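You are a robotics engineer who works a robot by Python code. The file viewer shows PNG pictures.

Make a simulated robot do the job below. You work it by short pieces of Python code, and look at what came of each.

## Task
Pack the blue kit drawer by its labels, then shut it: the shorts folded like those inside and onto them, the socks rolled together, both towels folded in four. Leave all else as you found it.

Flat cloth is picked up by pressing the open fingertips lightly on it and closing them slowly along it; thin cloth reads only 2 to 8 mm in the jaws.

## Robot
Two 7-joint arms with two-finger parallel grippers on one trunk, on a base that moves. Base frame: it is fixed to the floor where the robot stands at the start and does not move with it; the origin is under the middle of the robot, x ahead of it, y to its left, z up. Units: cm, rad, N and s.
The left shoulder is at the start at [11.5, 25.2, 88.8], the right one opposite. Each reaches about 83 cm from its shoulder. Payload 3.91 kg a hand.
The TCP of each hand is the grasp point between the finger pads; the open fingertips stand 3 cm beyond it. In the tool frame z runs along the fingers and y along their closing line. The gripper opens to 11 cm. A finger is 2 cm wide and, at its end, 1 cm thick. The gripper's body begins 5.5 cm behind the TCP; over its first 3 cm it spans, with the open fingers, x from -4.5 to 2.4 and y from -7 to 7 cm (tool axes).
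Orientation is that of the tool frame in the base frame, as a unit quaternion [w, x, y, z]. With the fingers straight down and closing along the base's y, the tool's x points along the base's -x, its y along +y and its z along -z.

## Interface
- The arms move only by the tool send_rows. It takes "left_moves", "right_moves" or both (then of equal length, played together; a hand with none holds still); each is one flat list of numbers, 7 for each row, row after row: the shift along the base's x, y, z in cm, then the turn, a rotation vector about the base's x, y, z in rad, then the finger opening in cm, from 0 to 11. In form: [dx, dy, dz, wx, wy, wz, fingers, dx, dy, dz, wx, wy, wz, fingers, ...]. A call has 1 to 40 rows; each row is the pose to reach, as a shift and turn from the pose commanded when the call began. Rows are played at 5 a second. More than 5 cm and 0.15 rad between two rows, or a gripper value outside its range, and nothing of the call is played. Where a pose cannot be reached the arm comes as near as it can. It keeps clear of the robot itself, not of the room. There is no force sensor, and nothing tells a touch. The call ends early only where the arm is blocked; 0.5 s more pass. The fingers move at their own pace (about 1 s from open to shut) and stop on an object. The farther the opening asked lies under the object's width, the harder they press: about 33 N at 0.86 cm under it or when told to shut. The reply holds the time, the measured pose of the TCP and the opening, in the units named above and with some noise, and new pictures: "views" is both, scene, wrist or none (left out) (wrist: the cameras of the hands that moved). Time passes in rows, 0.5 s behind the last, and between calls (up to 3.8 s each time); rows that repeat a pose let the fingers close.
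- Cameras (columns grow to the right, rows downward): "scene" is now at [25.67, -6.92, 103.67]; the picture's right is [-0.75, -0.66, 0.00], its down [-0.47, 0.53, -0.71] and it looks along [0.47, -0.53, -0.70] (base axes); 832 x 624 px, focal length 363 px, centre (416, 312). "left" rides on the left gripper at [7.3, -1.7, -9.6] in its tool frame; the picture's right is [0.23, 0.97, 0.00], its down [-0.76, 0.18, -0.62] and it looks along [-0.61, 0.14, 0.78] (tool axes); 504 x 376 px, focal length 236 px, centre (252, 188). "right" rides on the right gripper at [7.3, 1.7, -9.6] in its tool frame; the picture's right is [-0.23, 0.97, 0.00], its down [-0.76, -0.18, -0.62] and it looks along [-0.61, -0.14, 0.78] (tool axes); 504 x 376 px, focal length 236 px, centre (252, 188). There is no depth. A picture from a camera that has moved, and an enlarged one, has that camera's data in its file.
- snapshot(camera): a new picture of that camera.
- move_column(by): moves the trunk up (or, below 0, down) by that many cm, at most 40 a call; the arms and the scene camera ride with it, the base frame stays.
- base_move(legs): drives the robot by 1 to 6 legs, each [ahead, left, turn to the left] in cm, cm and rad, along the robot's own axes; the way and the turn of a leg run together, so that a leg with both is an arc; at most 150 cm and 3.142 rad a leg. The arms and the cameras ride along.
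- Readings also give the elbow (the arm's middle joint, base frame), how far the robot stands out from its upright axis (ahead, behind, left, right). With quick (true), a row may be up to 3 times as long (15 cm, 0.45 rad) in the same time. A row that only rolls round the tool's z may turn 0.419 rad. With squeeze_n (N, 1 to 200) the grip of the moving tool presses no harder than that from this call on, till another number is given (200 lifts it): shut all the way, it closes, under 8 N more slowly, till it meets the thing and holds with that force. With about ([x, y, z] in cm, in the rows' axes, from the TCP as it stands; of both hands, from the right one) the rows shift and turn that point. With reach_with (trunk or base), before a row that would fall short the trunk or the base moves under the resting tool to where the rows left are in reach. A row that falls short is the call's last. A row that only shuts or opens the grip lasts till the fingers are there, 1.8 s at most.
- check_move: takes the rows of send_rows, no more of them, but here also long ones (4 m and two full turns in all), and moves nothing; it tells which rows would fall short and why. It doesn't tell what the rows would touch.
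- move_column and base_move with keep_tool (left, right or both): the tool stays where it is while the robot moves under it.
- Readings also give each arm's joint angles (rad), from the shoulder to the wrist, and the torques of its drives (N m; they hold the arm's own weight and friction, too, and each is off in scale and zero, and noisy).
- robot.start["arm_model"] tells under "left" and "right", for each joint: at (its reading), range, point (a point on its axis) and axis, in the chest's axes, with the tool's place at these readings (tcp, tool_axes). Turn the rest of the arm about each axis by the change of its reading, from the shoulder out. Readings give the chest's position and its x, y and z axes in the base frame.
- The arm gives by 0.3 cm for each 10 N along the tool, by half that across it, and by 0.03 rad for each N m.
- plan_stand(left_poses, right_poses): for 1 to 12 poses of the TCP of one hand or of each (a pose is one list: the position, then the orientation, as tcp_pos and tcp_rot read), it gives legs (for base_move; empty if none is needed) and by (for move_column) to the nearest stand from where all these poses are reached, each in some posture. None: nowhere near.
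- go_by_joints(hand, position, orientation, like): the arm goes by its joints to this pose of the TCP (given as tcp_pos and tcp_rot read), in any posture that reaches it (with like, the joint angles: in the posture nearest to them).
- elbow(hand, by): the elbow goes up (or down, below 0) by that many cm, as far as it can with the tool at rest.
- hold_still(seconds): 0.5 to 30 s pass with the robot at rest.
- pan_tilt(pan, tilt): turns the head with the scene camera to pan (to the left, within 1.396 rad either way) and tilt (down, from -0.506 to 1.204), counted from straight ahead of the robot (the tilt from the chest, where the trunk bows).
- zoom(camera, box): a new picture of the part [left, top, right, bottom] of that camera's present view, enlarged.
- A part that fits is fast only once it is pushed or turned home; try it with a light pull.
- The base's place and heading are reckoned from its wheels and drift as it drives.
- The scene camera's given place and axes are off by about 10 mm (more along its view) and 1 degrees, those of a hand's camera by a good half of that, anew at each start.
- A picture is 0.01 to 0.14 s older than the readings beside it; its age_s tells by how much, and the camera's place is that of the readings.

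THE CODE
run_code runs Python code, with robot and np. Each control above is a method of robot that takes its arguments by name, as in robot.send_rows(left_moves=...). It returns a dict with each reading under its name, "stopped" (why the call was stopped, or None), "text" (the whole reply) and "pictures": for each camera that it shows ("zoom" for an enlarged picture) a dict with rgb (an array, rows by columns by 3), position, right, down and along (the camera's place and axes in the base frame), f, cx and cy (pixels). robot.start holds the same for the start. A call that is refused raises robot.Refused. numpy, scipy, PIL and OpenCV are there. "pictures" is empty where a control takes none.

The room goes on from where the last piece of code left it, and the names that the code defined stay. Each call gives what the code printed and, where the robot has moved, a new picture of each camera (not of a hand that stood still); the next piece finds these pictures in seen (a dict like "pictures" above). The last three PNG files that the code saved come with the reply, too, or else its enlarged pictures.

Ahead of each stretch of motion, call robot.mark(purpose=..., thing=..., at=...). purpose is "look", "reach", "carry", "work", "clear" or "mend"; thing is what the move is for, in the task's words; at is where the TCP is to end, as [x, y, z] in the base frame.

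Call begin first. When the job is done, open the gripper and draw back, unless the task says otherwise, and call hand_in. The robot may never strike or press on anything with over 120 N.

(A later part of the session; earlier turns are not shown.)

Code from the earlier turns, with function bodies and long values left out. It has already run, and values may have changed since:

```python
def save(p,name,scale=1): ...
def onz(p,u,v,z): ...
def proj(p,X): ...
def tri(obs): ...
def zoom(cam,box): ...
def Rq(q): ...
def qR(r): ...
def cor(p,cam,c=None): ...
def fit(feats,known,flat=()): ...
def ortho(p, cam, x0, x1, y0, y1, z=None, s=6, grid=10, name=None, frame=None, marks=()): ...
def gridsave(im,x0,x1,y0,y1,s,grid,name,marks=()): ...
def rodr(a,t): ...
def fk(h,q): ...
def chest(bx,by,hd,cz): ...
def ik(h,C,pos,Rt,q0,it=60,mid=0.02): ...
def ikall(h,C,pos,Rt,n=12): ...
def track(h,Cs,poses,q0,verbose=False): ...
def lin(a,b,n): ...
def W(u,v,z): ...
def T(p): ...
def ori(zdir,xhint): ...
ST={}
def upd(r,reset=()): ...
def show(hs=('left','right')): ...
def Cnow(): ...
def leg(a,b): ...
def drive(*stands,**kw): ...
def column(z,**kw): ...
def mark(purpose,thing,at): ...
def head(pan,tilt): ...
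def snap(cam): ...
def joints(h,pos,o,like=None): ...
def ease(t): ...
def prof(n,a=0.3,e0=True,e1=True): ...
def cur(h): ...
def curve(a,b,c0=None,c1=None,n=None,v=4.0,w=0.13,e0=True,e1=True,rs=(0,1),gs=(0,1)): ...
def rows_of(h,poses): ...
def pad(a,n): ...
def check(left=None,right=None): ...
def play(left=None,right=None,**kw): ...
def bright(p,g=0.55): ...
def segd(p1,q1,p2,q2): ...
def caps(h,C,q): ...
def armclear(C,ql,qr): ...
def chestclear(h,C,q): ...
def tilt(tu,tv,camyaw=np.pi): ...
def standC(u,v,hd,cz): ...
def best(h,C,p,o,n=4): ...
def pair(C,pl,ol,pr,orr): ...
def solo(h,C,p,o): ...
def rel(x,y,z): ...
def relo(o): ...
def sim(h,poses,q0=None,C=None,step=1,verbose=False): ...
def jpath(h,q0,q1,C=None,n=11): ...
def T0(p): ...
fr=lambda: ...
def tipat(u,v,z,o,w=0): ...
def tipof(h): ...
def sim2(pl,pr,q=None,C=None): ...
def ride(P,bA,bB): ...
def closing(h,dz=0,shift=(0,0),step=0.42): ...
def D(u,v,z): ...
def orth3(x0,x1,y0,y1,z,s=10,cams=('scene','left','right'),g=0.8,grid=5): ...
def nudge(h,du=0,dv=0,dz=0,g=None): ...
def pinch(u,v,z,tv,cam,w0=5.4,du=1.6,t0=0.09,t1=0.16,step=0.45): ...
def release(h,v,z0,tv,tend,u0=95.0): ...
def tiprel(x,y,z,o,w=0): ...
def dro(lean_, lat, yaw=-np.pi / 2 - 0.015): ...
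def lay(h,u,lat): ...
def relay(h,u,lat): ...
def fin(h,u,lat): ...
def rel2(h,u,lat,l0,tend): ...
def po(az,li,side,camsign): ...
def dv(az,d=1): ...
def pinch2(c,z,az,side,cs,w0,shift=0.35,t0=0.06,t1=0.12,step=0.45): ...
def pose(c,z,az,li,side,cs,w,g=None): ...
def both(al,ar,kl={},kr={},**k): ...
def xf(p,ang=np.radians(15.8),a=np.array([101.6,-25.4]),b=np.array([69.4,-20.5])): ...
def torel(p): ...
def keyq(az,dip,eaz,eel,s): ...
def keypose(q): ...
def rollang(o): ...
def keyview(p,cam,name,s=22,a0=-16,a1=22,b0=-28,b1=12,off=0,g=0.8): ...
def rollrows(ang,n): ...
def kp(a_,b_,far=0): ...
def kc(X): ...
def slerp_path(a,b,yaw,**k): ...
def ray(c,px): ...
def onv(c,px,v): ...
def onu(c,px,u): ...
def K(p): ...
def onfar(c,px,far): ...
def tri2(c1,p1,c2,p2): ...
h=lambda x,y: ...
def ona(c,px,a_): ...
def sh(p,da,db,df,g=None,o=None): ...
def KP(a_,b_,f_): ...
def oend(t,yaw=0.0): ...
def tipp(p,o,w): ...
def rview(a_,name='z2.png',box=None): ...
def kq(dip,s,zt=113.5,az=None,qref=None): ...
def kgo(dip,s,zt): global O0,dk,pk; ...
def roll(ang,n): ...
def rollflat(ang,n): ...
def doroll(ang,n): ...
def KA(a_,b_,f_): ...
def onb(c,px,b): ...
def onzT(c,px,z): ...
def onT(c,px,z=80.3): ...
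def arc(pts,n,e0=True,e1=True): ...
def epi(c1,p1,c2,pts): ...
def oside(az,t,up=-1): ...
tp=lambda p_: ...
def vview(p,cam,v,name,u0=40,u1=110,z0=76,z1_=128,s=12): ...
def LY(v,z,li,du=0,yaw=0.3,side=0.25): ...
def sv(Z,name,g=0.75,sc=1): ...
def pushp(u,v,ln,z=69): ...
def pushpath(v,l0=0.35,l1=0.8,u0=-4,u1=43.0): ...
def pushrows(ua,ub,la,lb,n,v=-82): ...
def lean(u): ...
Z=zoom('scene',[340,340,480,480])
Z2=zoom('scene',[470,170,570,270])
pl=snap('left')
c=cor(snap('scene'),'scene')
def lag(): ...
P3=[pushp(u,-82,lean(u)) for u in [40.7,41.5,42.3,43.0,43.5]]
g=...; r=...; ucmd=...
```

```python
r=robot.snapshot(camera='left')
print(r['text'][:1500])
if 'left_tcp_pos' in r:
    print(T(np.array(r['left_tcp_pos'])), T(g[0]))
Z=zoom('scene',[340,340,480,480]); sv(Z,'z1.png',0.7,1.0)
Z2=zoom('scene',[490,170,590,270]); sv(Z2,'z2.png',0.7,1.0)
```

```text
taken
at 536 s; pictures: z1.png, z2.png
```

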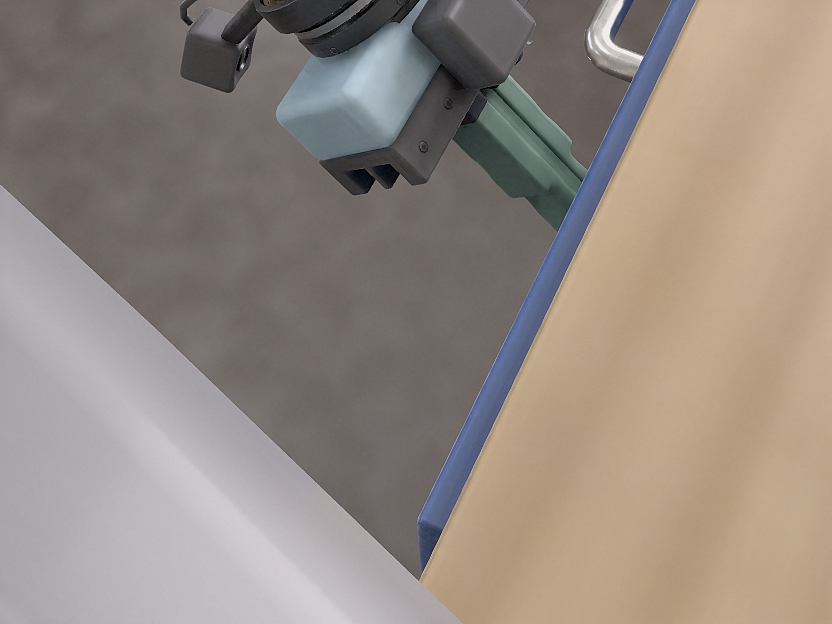

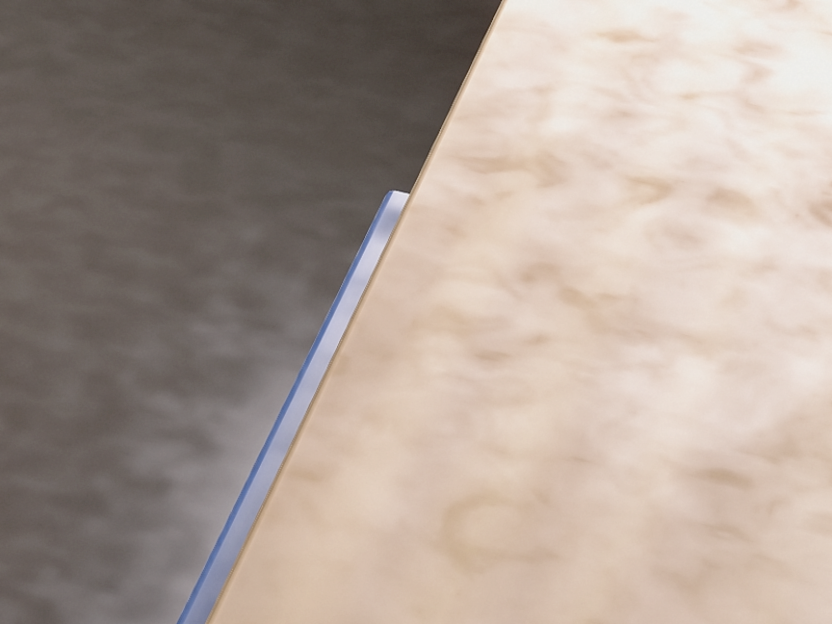

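```python
Zb=Z2
g=pushp(45.1,-82,lean(45.1))
try:
    r=play(left=[g,g])
except RuntimeError as e:
    print('ERR',e)
show(['left'])
print(tipof('left'))
Z=zoom('scene',[340,340,480,480]); sv(Z,'z1.png',0.7,1.0)
Z2=zoom('scene',[490,170,590,270]); sv(Z2,'z2.png',0.7,1.0)
```

```text
left T [ 41.76 -81.98  70.94] cmd-meas [1.18 0.07 0.15] rot 0.011 w 0.0 q [ 1.58  1.1  -1.78  1.69  2.21 -0.45 -1.35] tq [13.66 -6.39 12.45  5.63  1.78  1.   -0.13] elb [  8.77 -97.25 102.72]
base [  53.62 -133.9 ] 1.275 chest z 112.57 t 537.0 out [58.0, 30.0, 61.0, 48.0]
[ 43.89 -81.97  68.12]
at 537 s; pictures: scene, z1.png, z2.png
```

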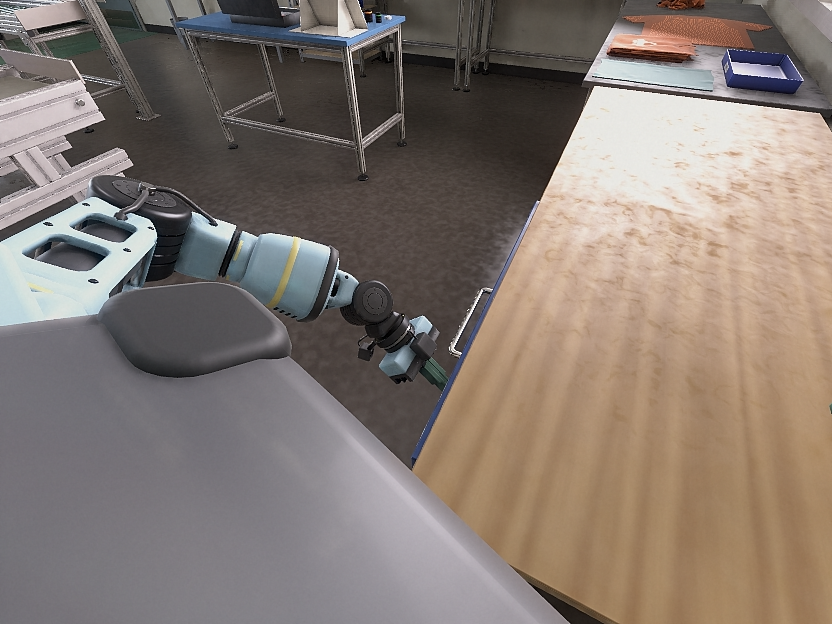

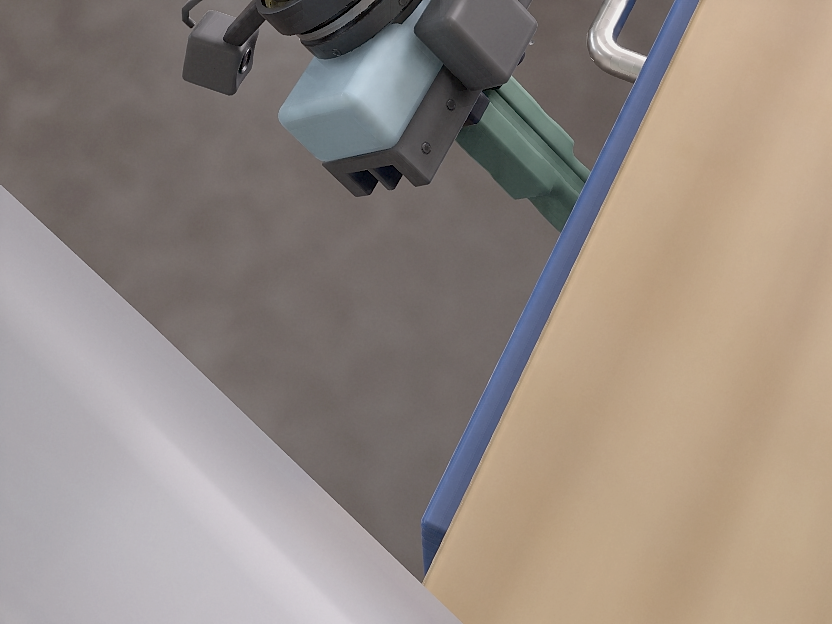

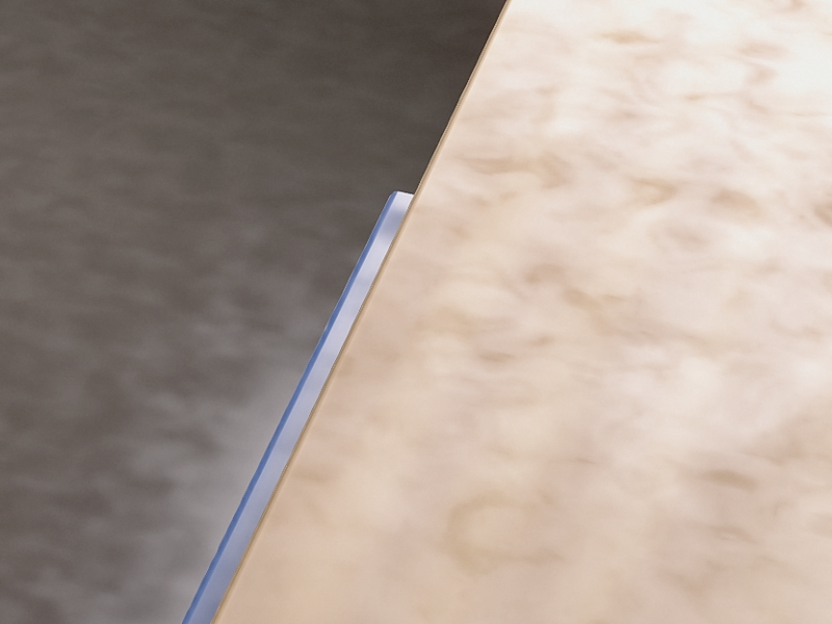

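```python
e=pushp(26,-82,0.7,z=82); e=(e[0],e[1],8.0)
P4=curve(cur('left'),e,D(-8,0,0),D(3,0,-5),gs=(0.25,1))
for q in P4:
    print(np.round(T(q[0]+q[1].apply([0,0,3])),1),round(q[2],1))
print(check(left=P4))
mark('clear','blue kit drawer',list(e[0]))
r=play(left=P4)
show()
Z=zoom('scene',[340,340,480,480]); sv(Z,'z1.png',0.7,1.0)
Z2=zoom('scene',[490,170,590,270]); sv(Z2,'z2.png',0.7,1.0)
```

```text
[ 43.5 -82.   69.1] 0.0
[ 40.8 -82.   69.7] 0.0
[ 37.3 -82.   71.2] 1.0
[ 34.1 -82.   73.3] 2.7
[ 31.2 -82.   75.8] 4.4
[ 28.6 -82.   78.5] 6.1
[ 26.9 -82.   80.7] 7.3
[ 26. -82.  82.] 8.0
every row is in reach
left T [ 24.11 -81.93  84.19] cmd-meas [-0.04 -0.07  0.1 ] rot 0.008 w 7.96 q [ 1.64  1.58 -1.54  1.79  2.24 -0.94 -1.44] tq [ 6.86  6.52  8.67 -1.22  0.76 -0.34 -0.21] elb [   0.24 -108.07  110.61]
right T [ 82.36 -87.93 101.2 ] cmd-meas [-0.05 -0.07  0.08] rot 0.005 w 4.95 q [ 2.06  0.56 -1.3   1.65  1.66 -1.77  0.8 ] tq [23.71 -0.26  8.71  0.72  0.12  0.01 -0.05] elb [ 103.06 -110.89  112.  ]
base [  53.64 -133.9 ] 1.274 chest z 112.55 t 539.0 out [58.0, 30.0, 65.0, 48.0]
at 539 s; pictures: scene, left, z1.png, z2.png
```

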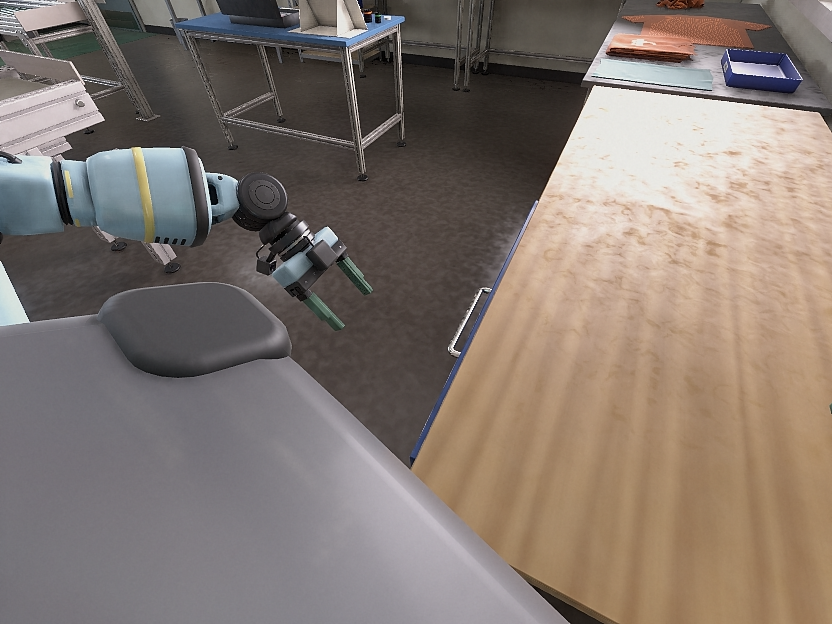

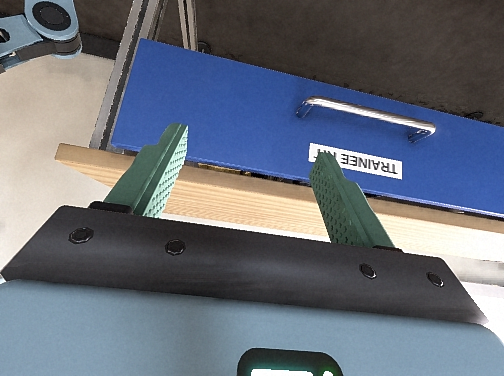

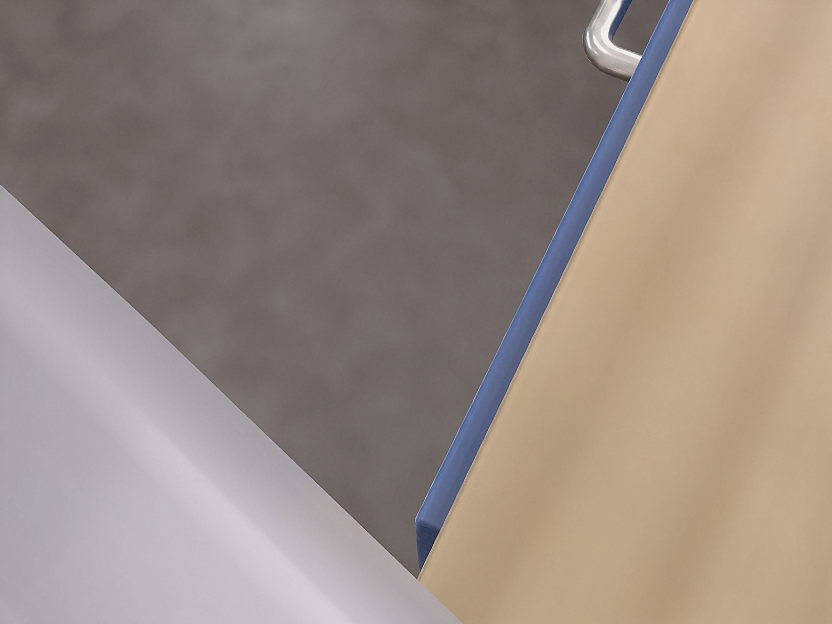

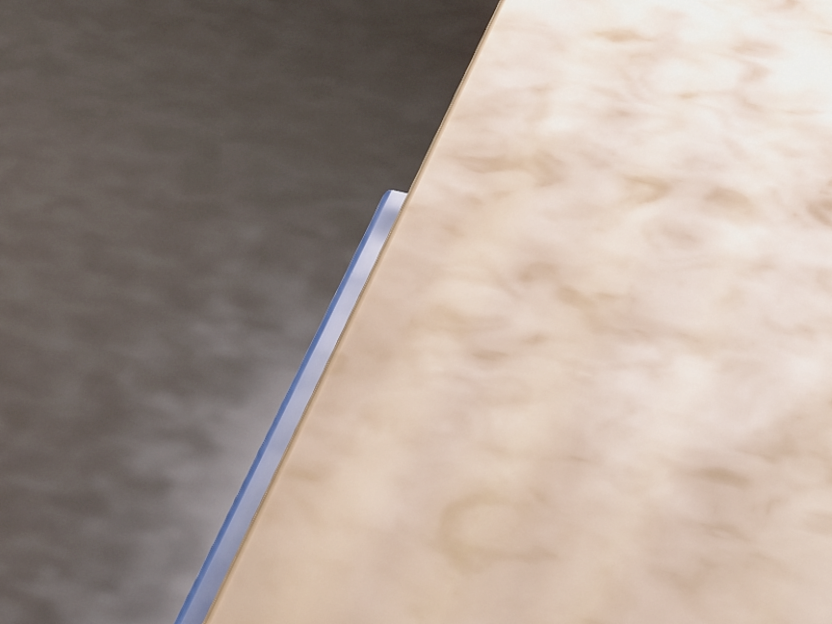

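```python
Z=zoom('left',[60,20,290,200]); sv(Z,'z1.png',0.7,1.0)
Z2=zoom('left',[270,70,504,250]); sv(Z2,'z2.png',0.7,1.0)
```

```text
at 539 s; pictures: z1.png, z2.png
```

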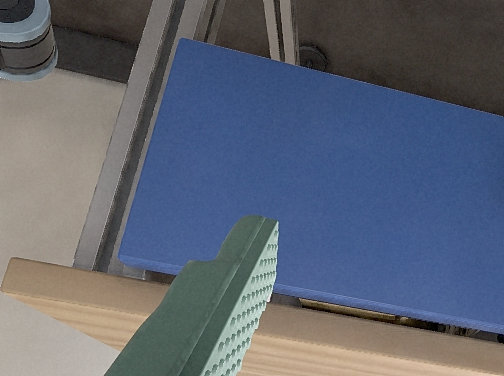

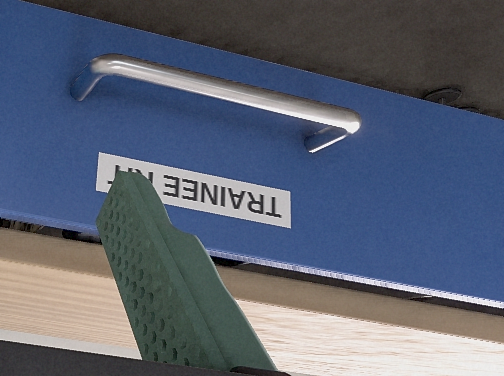

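Request:
hand_in()

```text
Handed in.
```

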